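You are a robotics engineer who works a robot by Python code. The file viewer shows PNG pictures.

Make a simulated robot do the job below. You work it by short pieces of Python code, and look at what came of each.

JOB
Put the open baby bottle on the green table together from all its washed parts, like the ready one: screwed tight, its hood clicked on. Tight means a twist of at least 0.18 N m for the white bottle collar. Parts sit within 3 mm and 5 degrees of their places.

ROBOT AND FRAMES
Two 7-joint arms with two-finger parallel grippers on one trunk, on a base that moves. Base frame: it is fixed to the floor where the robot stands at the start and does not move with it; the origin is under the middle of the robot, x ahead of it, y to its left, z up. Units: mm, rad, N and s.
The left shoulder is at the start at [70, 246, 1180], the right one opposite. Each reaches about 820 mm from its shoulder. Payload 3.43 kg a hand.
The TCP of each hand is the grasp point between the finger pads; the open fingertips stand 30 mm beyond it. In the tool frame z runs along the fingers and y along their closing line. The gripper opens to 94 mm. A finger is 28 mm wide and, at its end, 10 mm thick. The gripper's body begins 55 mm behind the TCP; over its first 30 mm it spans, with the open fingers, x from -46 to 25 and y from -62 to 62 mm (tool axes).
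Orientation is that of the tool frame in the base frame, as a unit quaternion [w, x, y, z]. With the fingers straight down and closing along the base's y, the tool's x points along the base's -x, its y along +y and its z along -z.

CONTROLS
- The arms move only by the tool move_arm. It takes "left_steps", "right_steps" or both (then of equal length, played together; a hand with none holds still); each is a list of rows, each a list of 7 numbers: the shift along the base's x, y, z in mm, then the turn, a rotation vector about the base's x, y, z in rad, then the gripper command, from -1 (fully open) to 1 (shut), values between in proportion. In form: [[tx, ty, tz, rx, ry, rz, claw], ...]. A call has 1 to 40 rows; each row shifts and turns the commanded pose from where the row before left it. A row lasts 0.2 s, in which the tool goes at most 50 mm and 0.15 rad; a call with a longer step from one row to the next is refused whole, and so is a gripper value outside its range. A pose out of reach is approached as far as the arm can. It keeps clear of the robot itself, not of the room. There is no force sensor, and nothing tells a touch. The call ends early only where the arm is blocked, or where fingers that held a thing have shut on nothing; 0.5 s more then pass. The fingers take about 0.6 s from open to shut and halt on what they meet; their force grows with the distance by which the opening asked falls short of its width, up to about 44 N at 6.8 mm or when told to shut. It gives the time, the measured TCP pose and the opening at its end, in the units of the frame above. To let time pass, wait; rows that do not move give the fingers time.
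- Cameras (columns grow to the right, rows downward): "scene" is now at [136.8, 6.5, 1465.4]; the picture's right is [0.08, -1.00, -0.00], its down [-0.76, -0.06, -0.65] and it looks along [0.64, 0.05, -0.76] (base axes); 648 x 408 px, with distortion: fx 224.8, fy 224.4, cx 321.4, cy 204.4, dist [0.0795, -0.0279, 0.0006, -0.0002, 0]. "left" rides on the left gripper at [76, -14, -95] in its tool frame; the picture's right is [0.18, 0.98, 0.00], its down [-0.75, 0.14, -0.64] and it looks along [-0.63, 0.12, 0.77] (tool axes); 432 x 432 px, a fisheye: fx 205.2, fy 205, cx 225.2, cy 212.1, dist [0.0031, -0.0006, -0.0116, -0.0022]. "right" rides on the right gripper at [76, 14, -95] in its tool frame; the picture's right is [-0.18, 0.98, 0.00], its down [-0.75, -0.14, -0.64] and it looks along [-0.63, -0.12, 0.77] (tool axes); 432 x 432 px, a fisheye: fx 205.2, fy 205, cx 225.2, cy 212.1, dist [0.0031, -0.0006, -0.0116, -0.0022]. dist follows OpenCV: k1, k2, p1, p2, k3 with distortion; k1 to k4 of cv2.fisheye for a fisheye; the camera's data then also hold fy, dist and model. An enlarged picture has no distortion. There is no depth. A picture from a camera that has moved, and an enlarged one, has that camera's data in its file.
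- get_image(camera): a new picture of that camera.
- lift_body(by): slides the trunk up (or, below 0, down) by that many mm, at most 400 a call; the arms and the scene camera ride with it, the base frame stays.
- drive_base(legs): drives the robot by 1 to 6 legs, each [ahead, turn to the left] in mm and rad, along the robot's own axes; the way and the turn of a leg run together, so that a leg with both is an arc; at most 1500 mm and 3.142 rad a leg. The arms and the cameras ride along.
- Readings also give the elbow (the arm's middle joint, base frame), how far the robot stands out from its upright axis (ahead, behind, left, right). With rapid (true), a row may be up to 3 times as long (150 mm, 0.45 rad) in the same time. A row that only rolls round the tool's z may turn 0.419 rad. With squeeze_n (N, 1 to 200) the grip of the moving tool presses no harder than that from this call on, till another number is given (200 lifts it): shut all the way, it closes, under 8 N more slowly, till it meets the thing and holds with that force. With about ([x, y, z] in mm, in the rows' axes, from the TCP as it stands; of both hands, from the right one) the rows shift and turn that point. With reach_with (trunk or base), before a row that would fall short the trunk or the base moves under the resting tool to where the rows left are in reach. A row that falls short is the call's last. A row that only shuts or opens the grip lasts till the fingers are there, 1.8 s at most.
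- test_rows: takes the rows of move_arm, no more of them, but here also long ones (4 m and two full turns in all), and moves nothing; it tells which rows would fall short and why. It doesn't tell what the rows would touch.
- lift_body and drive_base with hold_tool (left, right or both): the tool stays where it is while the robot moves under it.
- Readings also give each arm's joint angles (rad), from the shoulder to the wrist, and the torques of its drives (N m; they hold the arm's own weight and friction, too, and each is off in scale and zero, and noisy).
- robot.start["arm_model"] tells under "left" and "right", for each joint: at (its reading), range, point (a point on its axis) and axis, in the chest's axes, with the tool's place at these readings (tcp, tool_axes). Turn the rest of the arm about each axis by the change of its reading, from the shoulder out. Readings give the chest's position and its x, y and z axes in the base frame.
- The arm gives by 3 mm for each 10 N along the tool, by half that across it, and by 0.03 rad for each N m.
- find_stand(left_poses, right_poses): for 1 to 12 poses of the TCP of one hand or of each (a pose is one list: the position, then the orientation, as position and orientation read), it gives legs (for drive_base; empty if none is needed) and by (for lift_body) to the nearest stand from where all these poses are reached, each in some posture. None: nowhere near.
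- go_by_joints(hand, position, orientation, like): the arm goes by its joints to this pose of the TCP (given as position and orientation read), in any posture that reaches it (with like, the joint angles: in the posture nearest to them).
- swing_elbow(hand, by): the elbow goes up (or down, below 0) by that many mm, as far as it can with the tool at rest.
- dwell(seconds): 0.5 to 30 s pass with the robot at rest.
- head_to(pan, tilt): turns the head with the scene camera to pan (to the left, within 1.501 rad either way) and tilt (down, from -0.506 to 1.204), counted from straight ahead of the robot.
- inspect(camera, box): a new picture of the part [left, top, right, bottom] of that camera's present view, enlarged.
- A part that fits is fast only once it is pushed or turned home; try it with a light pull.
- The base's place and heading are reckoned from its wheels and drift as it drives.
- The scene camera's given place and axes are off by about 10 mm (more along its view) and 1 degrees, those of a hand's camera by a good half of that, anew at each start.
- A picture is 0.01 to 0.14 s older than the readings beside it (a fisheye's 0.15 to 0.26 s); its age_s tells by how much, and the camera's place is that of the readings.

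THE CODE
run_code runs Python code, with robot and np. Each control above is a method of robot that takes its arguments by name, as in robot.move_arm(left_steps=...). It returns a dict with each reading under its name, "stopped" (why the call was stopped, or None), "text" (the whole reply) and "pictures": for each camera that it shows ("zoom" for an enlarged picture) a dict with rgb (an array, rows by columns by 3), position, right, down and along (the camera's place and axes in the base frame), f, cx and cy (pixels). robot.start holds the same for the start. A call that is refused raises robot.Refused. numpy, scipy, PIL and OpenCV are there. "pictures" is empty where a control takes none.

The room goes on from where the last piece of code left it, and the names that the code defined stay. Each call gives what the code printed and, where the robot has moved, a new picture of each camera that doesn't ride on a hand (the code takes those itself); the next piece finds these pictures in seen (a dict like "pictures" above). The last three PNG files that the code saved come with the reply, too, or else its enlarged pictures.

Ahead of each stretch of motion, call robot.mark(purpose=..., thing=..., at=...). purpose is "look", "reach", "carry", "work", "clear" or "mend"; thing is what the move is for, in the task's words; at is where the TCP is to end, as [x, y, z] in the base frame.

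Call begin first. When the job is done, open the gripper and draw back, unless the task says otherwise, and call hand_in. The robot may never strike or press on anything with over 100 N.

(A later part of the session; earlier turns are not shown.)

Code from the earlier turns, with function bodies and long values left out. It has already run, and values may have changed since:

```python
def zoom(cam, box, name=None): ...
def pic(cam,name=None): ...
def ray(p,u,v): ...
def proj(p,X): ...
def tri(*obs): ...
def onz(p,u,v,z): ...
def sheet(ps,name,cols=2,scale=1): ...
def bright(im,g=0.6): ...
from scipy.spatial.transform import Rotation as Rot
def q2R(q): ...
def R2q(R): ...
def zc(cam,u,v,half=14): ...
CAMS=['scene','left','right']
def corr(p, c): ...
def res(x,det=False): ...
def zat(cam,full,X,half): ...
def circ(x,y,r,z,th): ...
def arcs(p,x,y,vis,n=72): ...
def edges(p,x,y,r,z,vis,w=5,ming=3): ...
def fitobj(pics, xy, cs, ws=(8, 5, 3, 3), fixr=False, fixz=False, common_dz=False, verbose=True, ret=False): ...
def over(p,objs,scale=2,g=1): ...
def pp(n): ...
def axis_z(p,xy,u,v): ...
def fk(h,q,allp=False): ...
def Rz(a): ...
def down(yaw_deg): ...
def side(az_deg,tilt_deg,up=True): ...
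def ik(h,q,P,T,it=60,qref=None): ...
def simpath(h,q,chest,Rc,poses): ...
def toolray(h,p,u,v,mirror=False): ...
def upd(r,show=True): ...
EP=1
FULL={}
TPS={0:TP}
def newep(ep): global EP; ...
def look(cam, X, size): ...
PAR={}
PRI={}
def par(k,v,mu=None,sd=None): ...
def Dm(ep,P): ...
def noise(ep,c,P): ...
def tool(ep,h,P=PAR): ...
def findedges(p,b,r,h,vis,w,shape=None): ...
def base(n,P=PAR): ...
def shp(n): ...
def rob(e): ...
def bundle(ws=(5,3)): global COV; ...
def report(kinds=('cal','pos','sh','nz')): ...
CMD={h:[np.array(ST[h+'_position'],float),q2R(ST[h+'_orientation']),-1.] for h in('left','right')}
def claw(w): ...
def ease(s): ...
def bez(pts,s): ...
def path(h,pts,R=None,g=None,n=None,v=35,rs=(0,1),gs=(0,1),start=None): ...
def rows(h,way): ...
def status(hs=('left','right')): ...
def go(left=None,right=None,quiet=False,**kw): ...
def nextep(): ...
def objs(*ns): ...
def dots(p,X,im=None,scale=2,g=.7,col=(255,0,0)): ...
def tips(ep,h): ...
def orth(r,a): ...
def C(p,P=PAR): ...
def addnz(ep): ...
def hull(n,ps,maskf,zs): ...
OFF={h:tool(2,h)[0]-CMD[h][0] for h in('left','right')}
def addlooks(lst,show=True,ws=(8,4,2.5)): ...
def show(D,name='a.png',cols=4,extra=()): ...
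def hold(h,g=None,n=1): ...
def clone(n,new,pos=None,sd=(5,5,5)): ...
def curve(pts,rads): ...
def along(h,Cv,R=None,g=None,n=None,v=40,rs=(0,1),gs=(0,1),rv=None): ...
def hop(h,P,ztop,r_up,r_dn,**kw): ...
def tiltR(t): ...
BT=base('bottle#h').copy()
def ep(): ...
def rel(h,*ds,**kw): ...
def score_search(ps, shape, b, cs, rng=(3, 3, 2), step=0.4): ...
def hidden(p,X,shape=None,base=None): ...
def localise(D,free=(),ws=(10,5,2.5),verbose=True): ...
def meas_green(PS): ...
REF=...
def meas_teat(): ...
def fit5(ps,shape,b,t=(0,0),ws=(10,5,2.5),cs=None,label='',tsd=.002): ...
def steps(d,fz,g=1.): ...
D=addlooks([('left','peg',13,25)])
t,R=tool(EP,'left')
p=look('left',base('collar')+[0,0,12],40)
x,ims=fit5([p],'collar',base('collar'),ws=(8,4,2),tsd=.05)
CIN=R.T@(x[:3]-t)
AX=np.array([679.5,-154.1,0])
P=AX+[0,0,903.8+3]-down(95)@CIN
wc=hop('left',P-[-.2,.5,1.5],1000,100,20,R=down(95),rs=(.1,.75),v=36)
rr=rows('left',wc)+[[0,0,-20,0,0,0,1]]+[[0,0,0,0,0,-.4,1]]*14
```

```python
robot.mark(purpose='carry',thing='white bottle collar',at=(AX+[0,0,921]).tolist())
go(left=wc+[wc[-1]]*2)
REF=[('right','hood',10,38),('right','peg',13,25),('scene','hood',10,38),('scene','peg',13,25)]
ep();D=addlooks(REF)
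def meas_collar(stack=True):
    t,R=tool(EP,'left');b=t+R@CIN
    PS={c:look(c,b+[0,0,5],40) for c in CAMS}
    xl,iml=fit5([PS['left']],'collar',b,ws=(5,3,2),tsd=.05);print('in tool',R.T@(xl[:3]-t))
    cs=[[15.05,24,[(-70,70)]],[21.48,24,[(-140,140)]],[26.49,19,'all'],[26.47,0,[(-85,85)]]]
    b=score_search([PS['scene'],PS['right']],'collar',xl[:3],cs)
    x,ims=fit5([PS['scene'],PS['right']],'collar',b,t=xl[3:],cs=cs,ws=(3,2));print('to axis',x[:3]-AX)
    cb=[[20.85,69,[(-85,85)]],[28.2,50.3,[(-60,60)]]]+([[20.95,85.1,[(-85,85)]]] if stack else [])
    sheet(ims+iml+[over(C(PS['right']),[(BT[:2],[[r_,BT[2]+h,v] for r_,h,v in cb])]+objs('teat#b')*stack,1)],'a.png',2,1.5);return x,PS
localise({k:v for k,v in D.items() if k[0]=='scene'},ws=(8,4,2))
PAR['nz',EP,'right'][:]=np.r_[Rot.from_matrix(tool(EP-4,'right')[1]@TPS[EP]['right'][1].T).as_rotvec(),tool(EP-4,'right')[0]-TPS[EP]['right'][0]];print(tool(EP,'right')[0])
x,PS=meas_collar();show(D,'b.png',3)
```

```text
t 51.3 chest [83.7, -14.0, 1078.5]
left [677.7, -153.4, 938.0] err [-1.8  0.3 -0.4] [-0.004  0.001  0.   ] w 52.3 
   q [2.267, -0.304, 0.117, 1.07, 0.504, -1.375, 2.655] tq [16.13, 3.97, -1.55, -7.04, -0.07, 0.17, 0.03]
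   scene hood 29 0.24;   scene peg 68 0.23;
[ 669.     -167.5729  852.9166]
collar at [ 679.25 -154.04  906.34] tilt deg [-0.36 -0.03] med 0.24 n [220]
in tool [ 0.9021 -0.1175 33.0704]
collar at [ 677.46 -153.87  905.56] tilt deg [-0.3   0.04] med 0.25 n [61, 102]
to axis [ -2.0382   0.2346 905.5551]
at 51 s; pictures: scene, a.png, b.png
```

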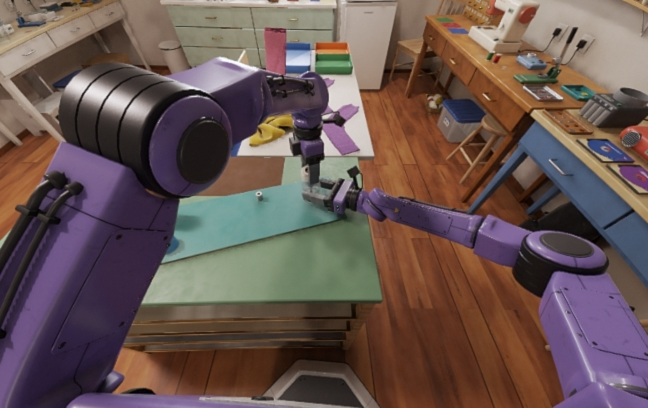

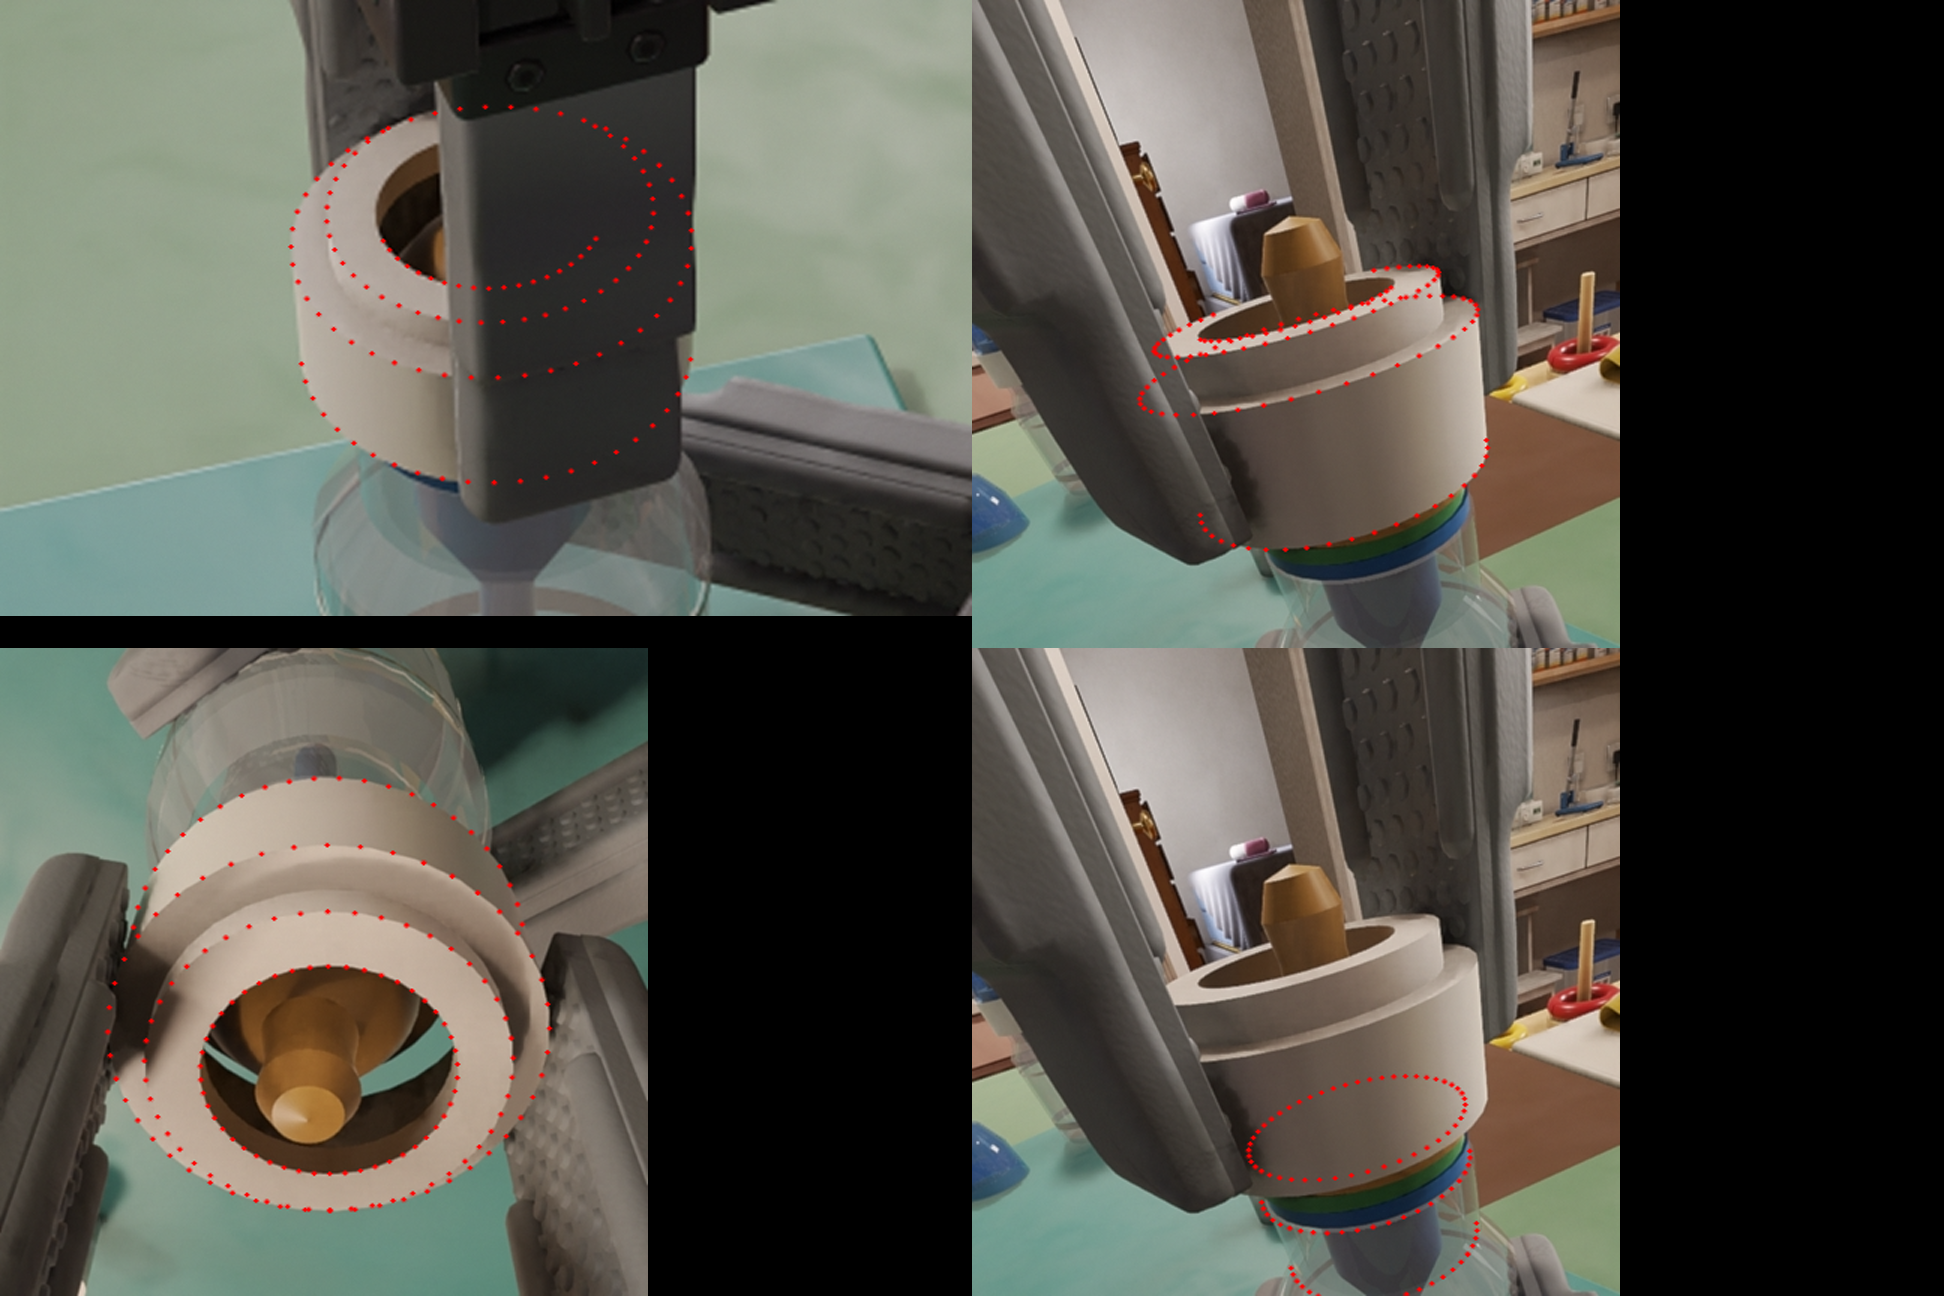

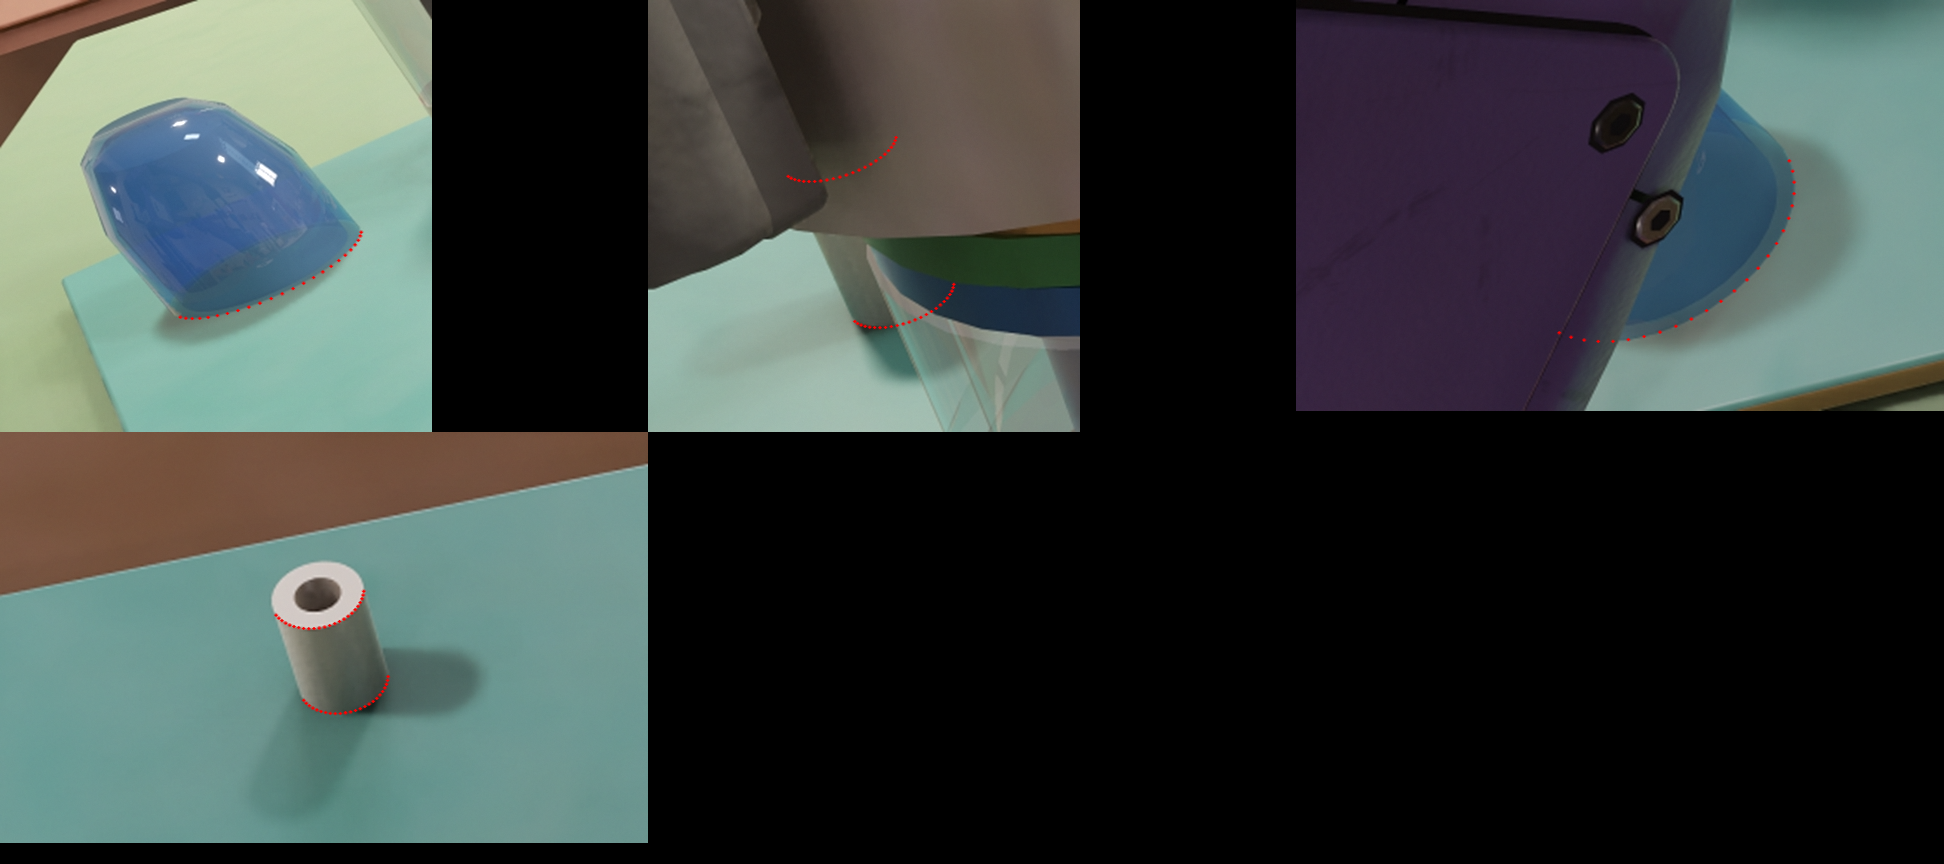

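```python
RT=tool(EP,'right')
go(left=steps([1.9,-.2],[(.6,0),(1,-.3),(1,-1.2),(1,-3),(1,-5),(1,-6),(1,-6),(1,-6)]))
OFF['left']=np.array([-1.5,.6,.3])
def locfix():
    ep();D=addlooks([('scene','peg',13,25),('right','hood',10,38)])
    k=('nz',EP,'right');PRI[k]=(PAR[k].copy(),np.array([.002]*3+[.3]*3));localise(D,ws=(8,4,2),verbose=False)
locfix();x,PS=meas_collar()
```

```text
t 53.0 chest [83.6, -14.0, 1078.5]
left [682.5, -152.8, 932.8] err [1.1 1.1 0.4] [-0.004  0.001  0.   ] w 52.3 
   q [2.246, -0.304, 0.11, 1.051, 0.501, -1.375, 2.653] tq [16.4, 4.29, -1.37, -6.52, -0.08, 0.02, 0.08]
collar at [ 680.04 -154.33  899.63] tilt deg [-0.35 -0.01] med 0.24 n [215]
in tool [ 0.8882 -0.113  33.0799]
collar at [ 681.04 -153.95  900.48] tilt deg [-0.42  0.03] med 0.25 n [57, 110]
to axis [  1.5407   0.1483 900.4767]
at 53 s; pictures: scene, a.png
```

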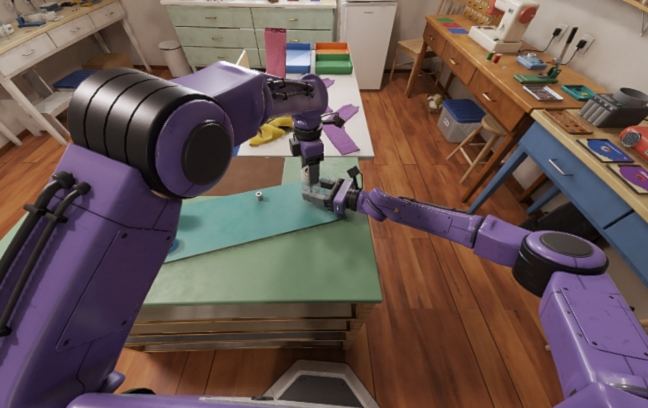

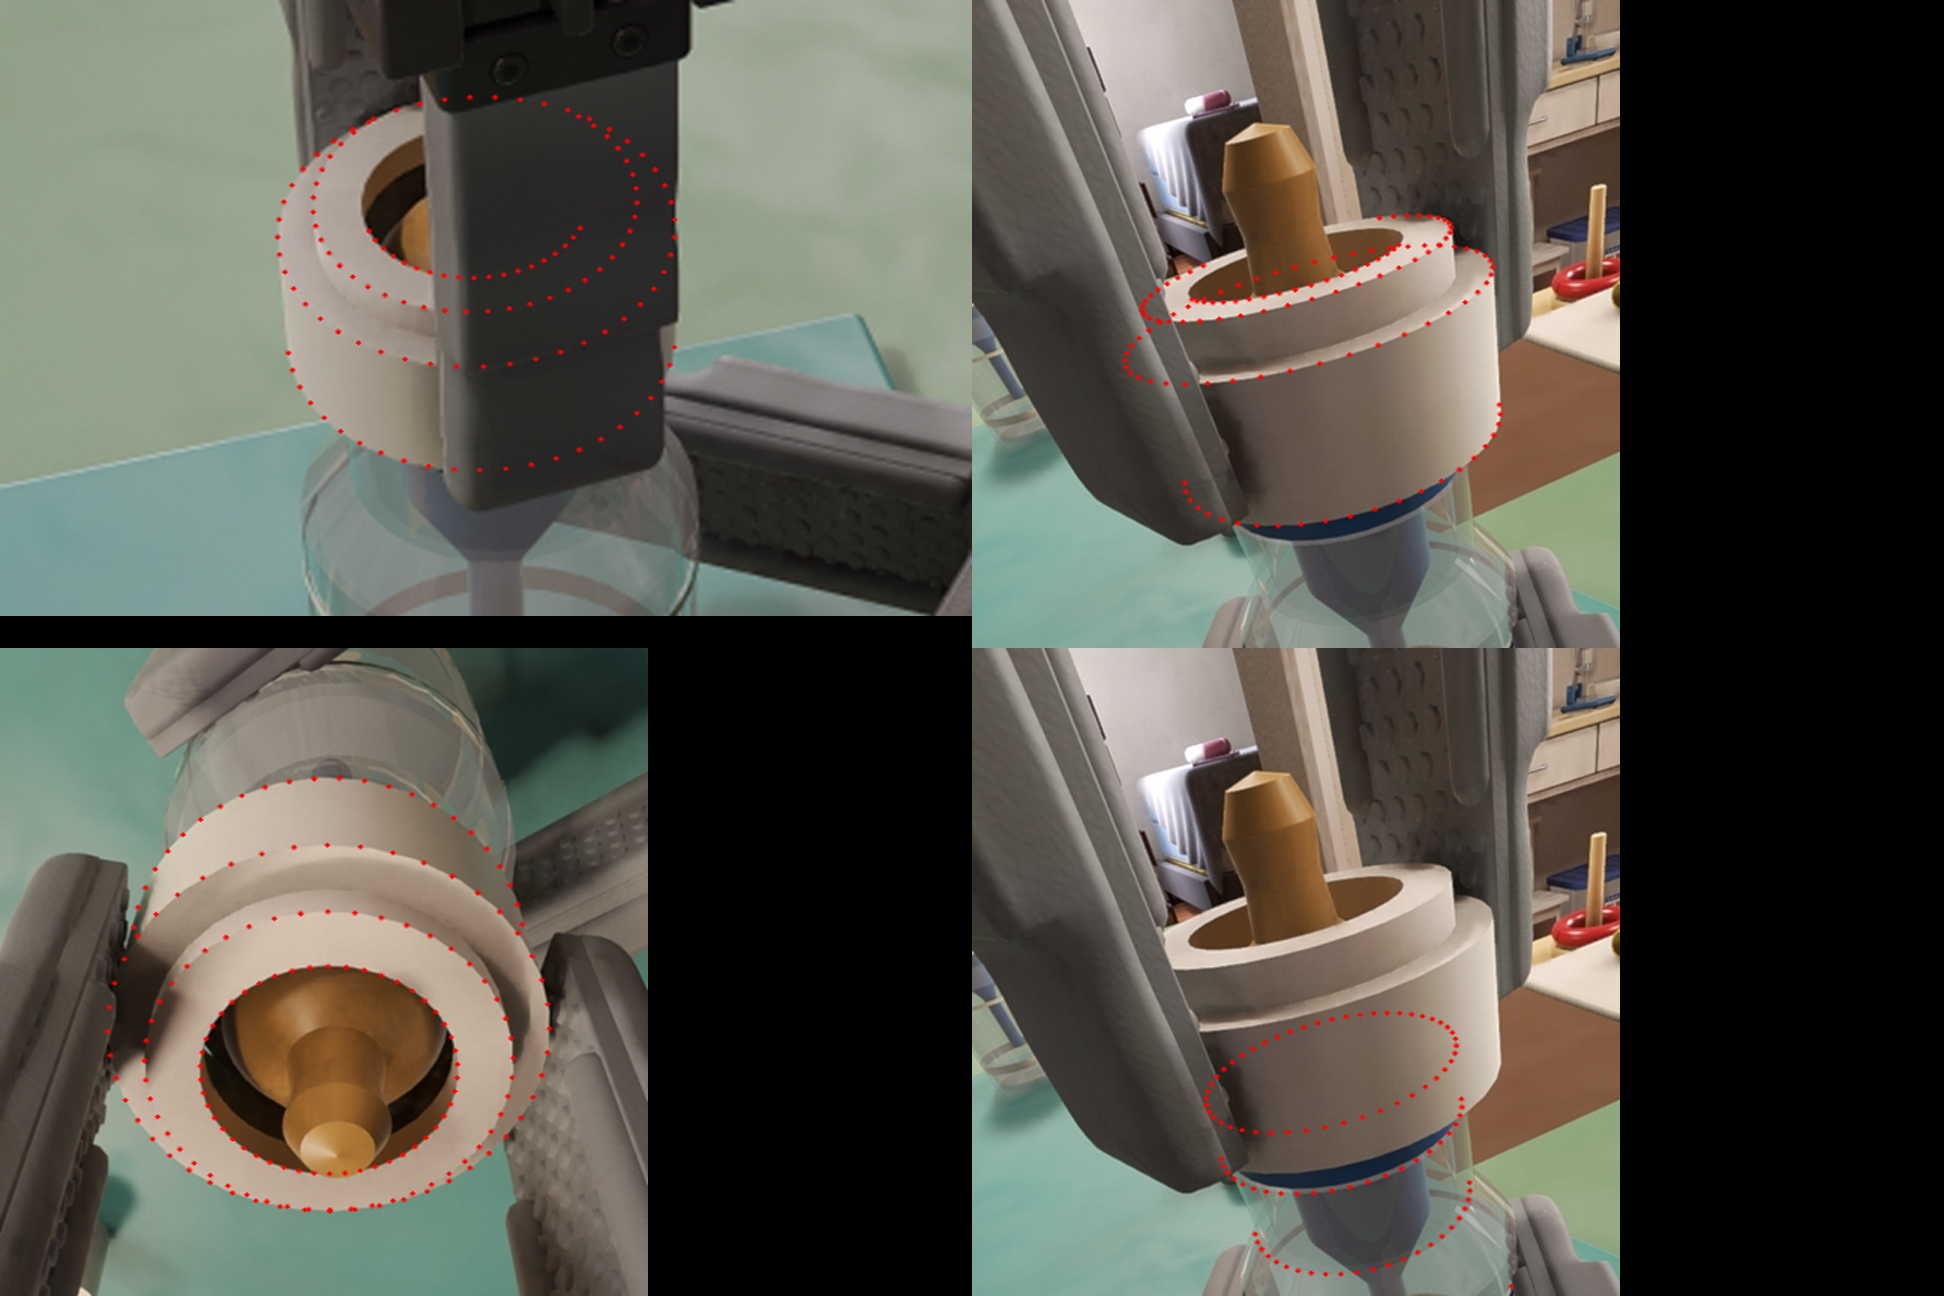

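```python
AX=np.array([679.2,-154.35,0]);OFF['left']=np.array([-.6,.7,1.])
go(left=steps([-1.3,-.35],[(.7,-.5),(1,-1.5),(1,-3.5),(1,-6),(1,-7.5),(1,-8),(1,-8)]))
locfix();x,PS=meas_collar(False)
```

```text
t 54.5 chest [83.6, -13.8, 1078.4]
left [679.8, -153.4, 926.3] err [-0.3  0.9  1.9] [-0.004  0.001  0.   ] w 52.5 
   q [2.239, -0.307, 0.108, 1.066, 0.497, -1.349, 2.642] tq [15.54, 3.61, -1.45, -6.5, -0.06, 0.21, 0.02]
collar at [ 679.52 -154.72  894.03] tilt deg [-1.58  0.5 ] med 0.24 n [206]
in tool [ 1.0317  0.0289 31.3874]
collar at [ 681.16 -152.84  894.36] tilt deg [-1.39  0.57] med 0.54 n [25, 96]
to axis [  1.963    1.5111 894.3602]
at 55 s; pictures: scene, a.png
```

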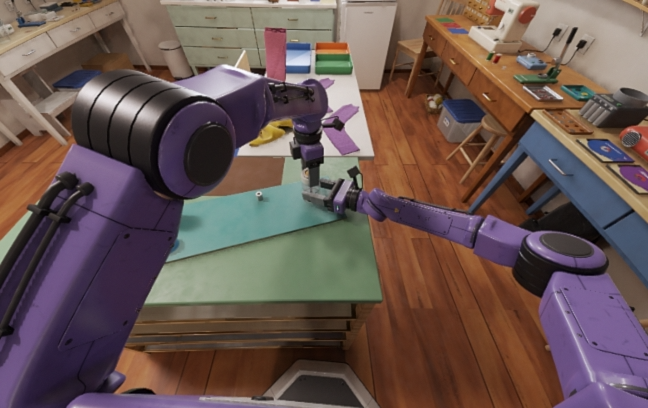

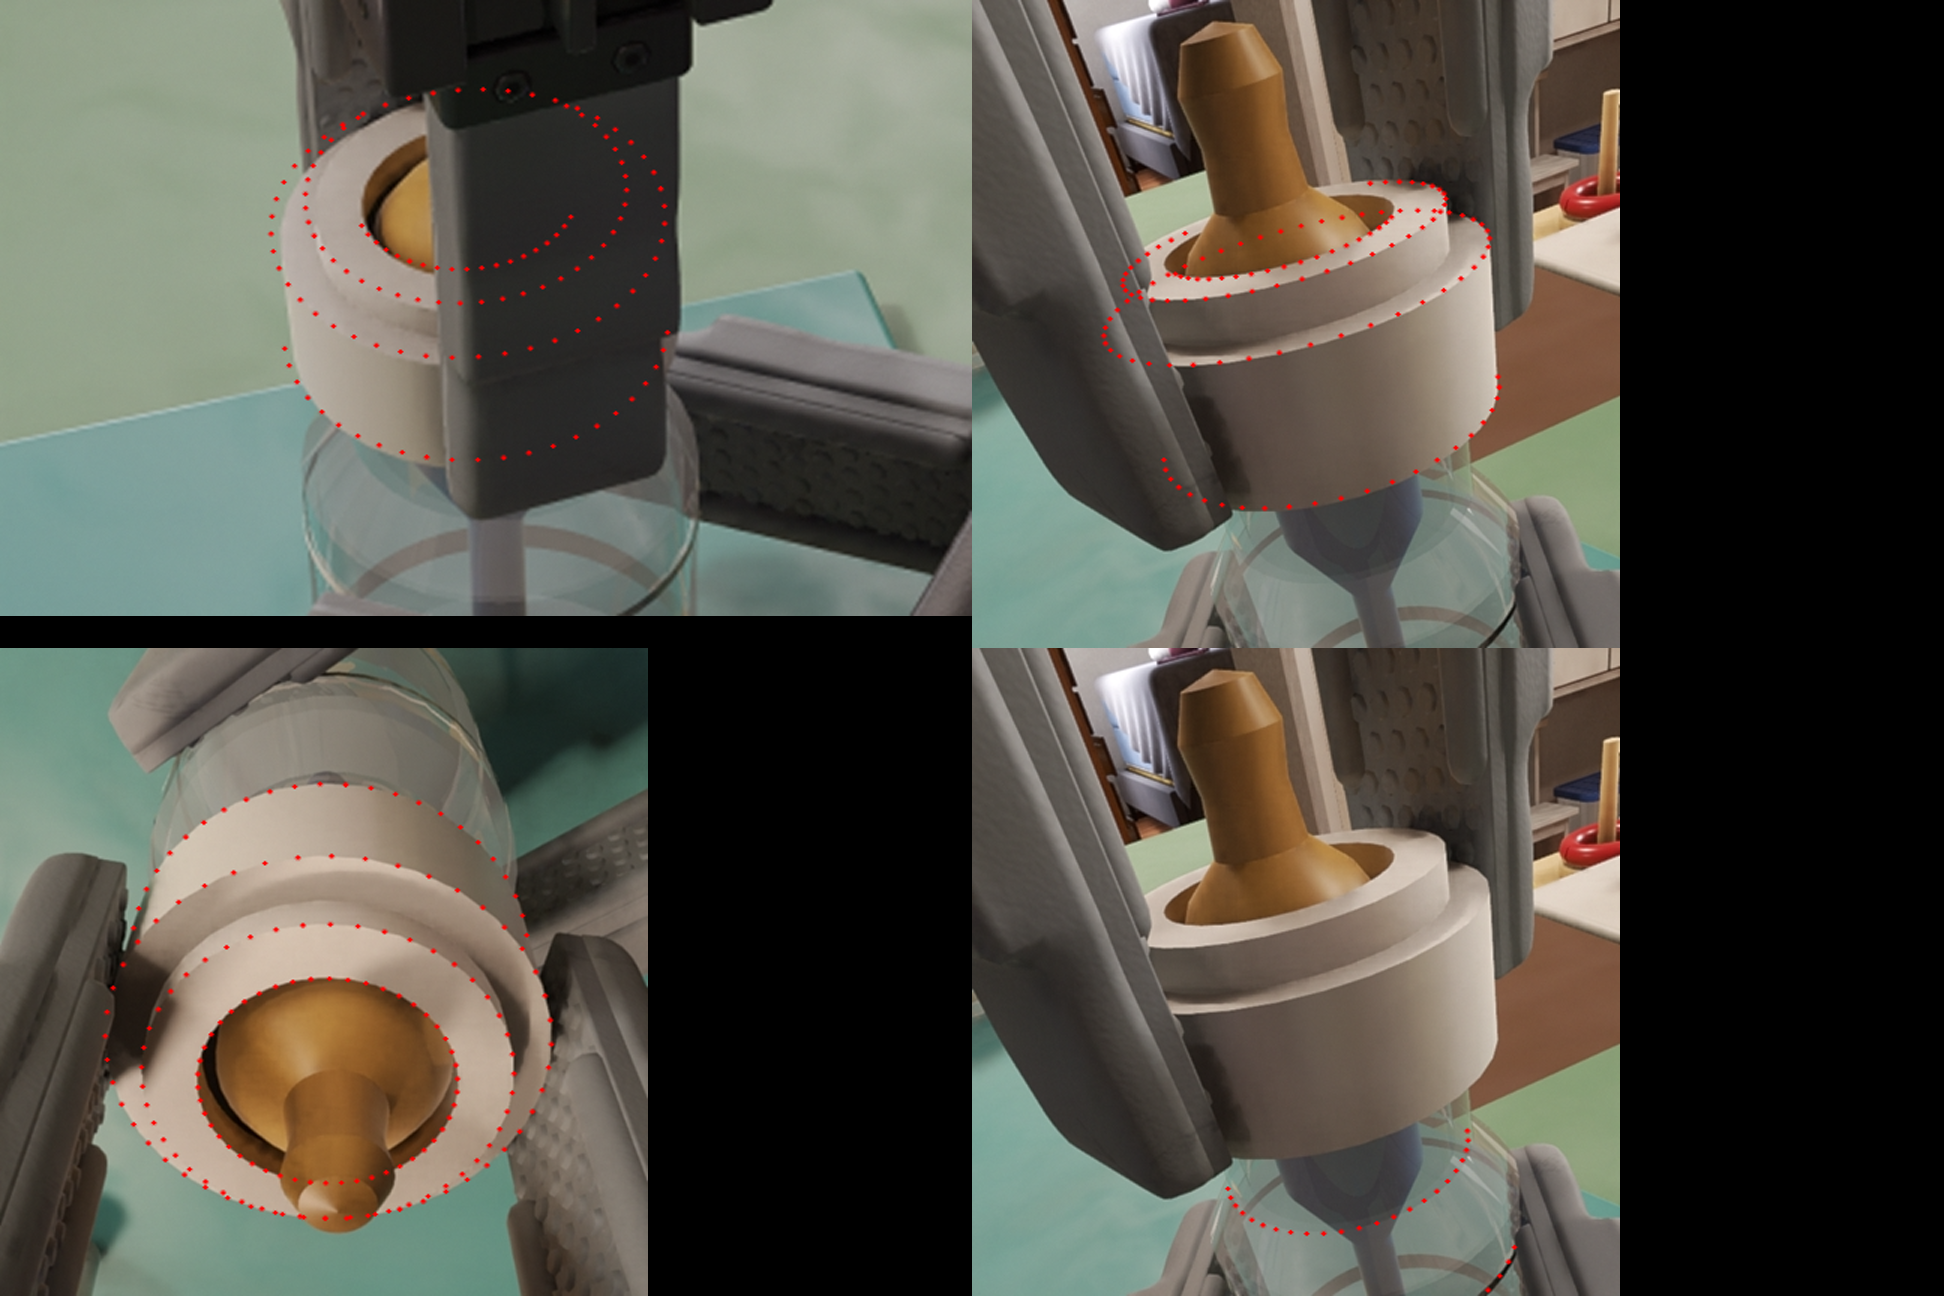

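```python
cs=[[15.05,24,[(-70,70)]],[21.48,24,[(-140,140)]],[26.49,19,'all'],[26.47,0,[(-85,85)]]]
out=[]
for b0 in ([680,-154.3,894.7],):
    x,ims=fit5([PS['scene'],PS['right']],'collar',b0,t=np.radians([-1.58,.5]),cs=cs,ws=(8,5,3,2));out+=ims
    x,ims=fit5([PS['right']],'collar',x[:3],t=np.radians([-1.58,.5]),cs=cs,ws=(3,2),tsd=.02)
PB={c:look(c,BT+[0,0,60],42) for c in CAMS}
cb=[[20.85,69,[(-85,85)]],[28.2,50.3,[(-80,80)]]]
for c in CAMS: out.append(over(C(PB[c]),[(BT[:2],[[r_,BT[2]+h,v] for r_,h,v in cb])],1))
sheet(out[:4],'a.png',2,1.5)
print(tool(EP,'right')[0],PAR['nz',EP,'scene'])
```

```text
collar at [ 680.63 -153.34  894.51] tilt deg [-1.43  0.64] med 0.66 n [24, 106]
collar at [ 679.89 -153.67  895.01] tilt deg [-0.59  0.91] med 0.24 n [107]
[ 669.0286 -167.498   853.1473] [ 0.      0.      0.     -0.1443  0.2102 -0.1858]
at 55 s; pictures: a.png
```

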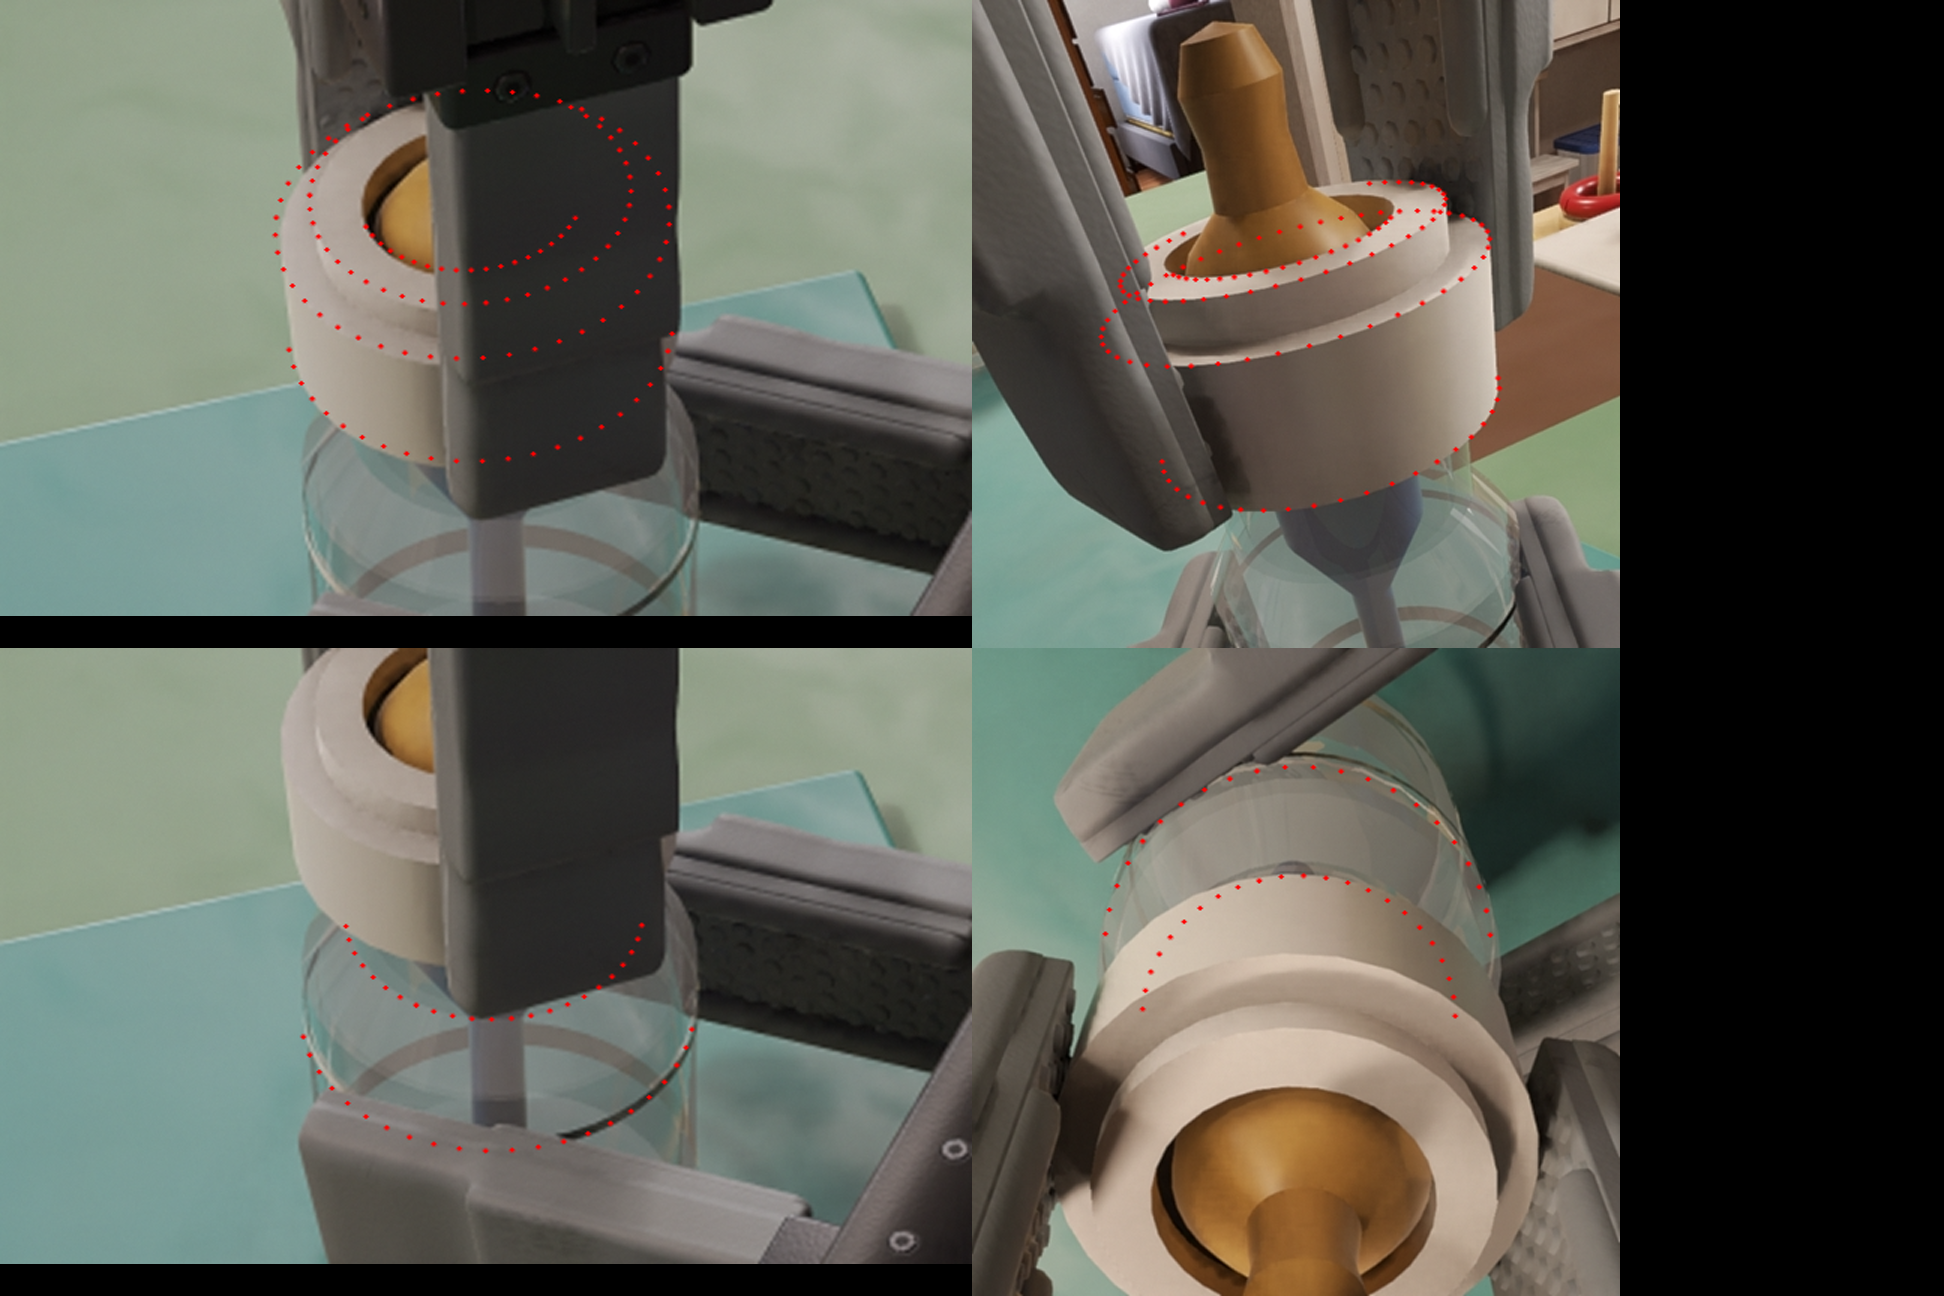

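```python
CIN=np.array([1.03,0,31.4])
go(left=steps([-.7,-.85],[(.6,.2),(1,0),(1,-1),(1,-2.3),(1,-3),(1,-3),(1,-3)]),squeeze_n=20)
def meas_collar():
    global CIN
    t,R=tool(EP,'left');b=t+R@CIN
    PS={c:look(c,b+[0,0,5],40) for c in CAMS}
    b=score_search([PS['left']],'collar',b,[[15.05,24,'all'],[21.48,24,'all'],[26.49,19,'all'],[26.47,0,'near']],rng=(1.2,1.2,4))
    xl,iml=fit5([PS['left']],'collar',b,ws=(5,3,2),tsd=.05);CIN=R.T@(xl[:3]-t);print('in tool',CIN)
    b=score_search([PS['scene'],PS['right']],'collar',np.r_[AX[:2],xl[2]],cs,rng=(2,2,4))
    x,ims=fit5([PS['scene'],PS['right']],'collar',b,t=xl[3:],cs=cs,ws=(5,3,2),tsd=.02);print('to axis',x[:3]-AX)
    sheet(ims+iml+[FULL['right']],'a.png',2,1.5);return x,PS
locfix();x,PS=meas_collar()
```

```text
t 56.0 chest [83.8, -14.1, 1078.7]
left [678.9, -154.9, 922.2] err [-0.5  0.2  0.8] [ 0.004 -0.004  0.002] w 52.0 
   q [2.229, -0.295, 0.14, 1.059, 0.445, -1.346, 2.67] tq [16.59, 4.7, -0.87, -7.05, 0.1, -0.09, -0.01]
collar at [ 679.08 -155.12  890.87] tilt deg [-0.15 -0.14] med 0.25 n [205]
in tool [ 0.857  -0.0787 31.5368]
collar at [ 679.23 -155.25  890.62] tilt deg [-0.17 -0.06] med 0.25 n [53, 117]
to axis [  0.0308  -0.8952 890.6228]
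at 56 s; pictures: scene, a.png
```

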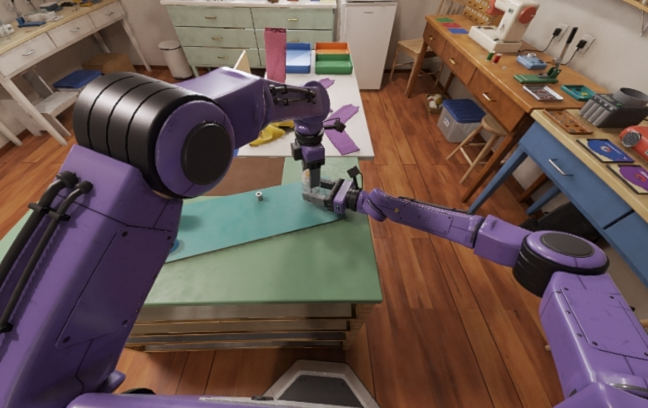

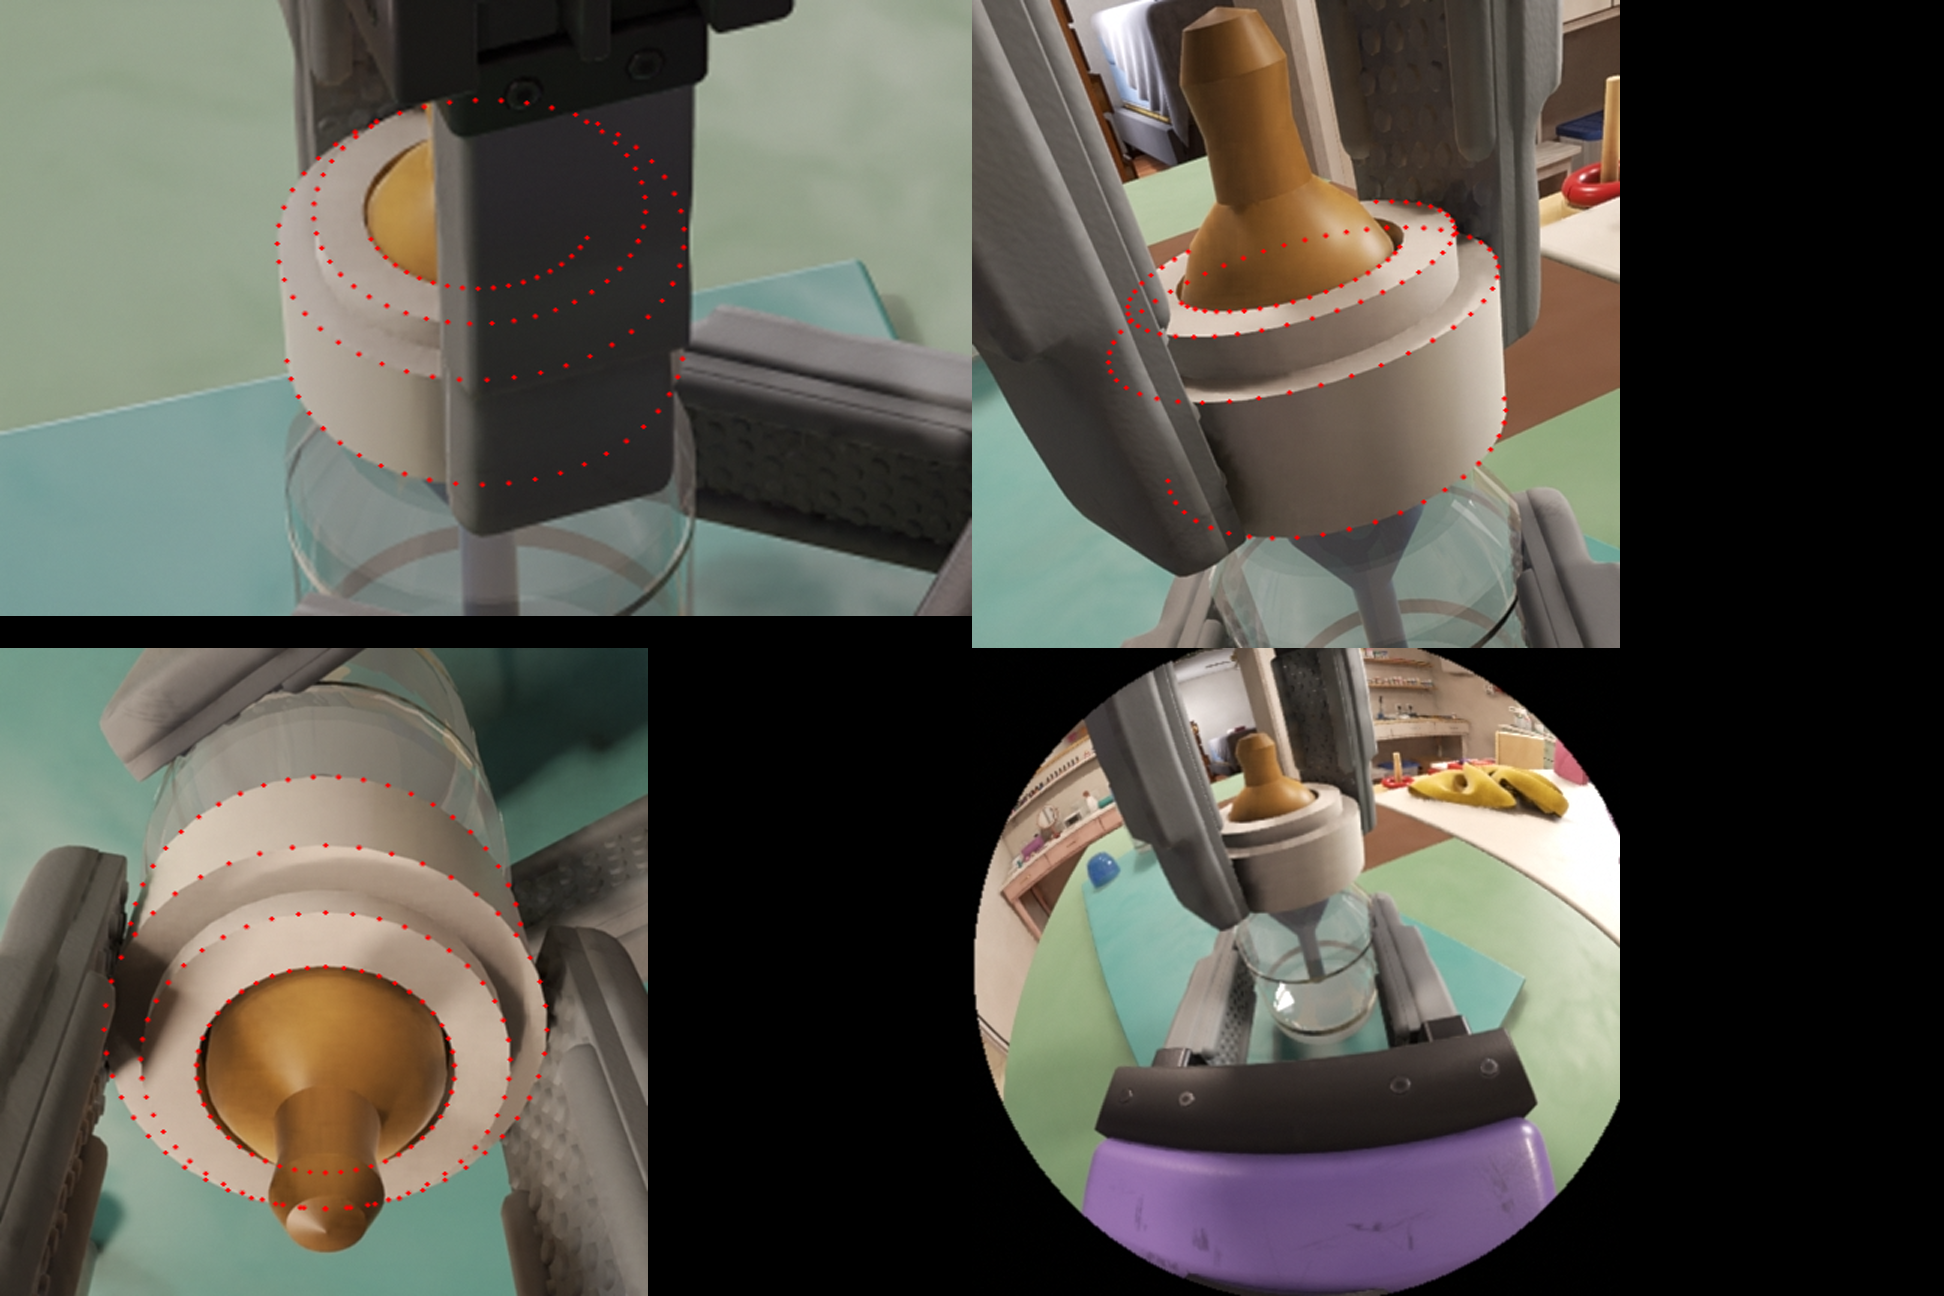

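```python
go(left=steps([0,.35],[(1,-1.3),(1,-2.8),(1,-3.8),(1,-4),(1,-4)]))
locfix();x,PS=meas_collar()
```

```text
t 57.1 chest [83.2, -14.4, 1079.6]
left [678.9, -154.6, 922.1] err [-0.5  0.2  4.7] [ 0.003 -0.003  0.002] w 52.0 
   q [2.227, -0.293, 0.14, 1.059, 0.445, -1.342, 2.667] tq [13.18, 4.04, -1.79, -4.44, -0.3, 0.1, 0.07]
collar at [ 679.11 -155.31  890.47] tilt deg [-0.21 -0.07] med 0.25 n [210]
in tool [ 0.8081 -0.057  31.6313]
collar at [ 679.67 -155.1   890.24] tilt deg [-0.52 -0.15] med 0.46 n [56, 113]
to axis [  0.4718  -0.7482 890.2413]
at 57 s; pictures: scene, a.png
```

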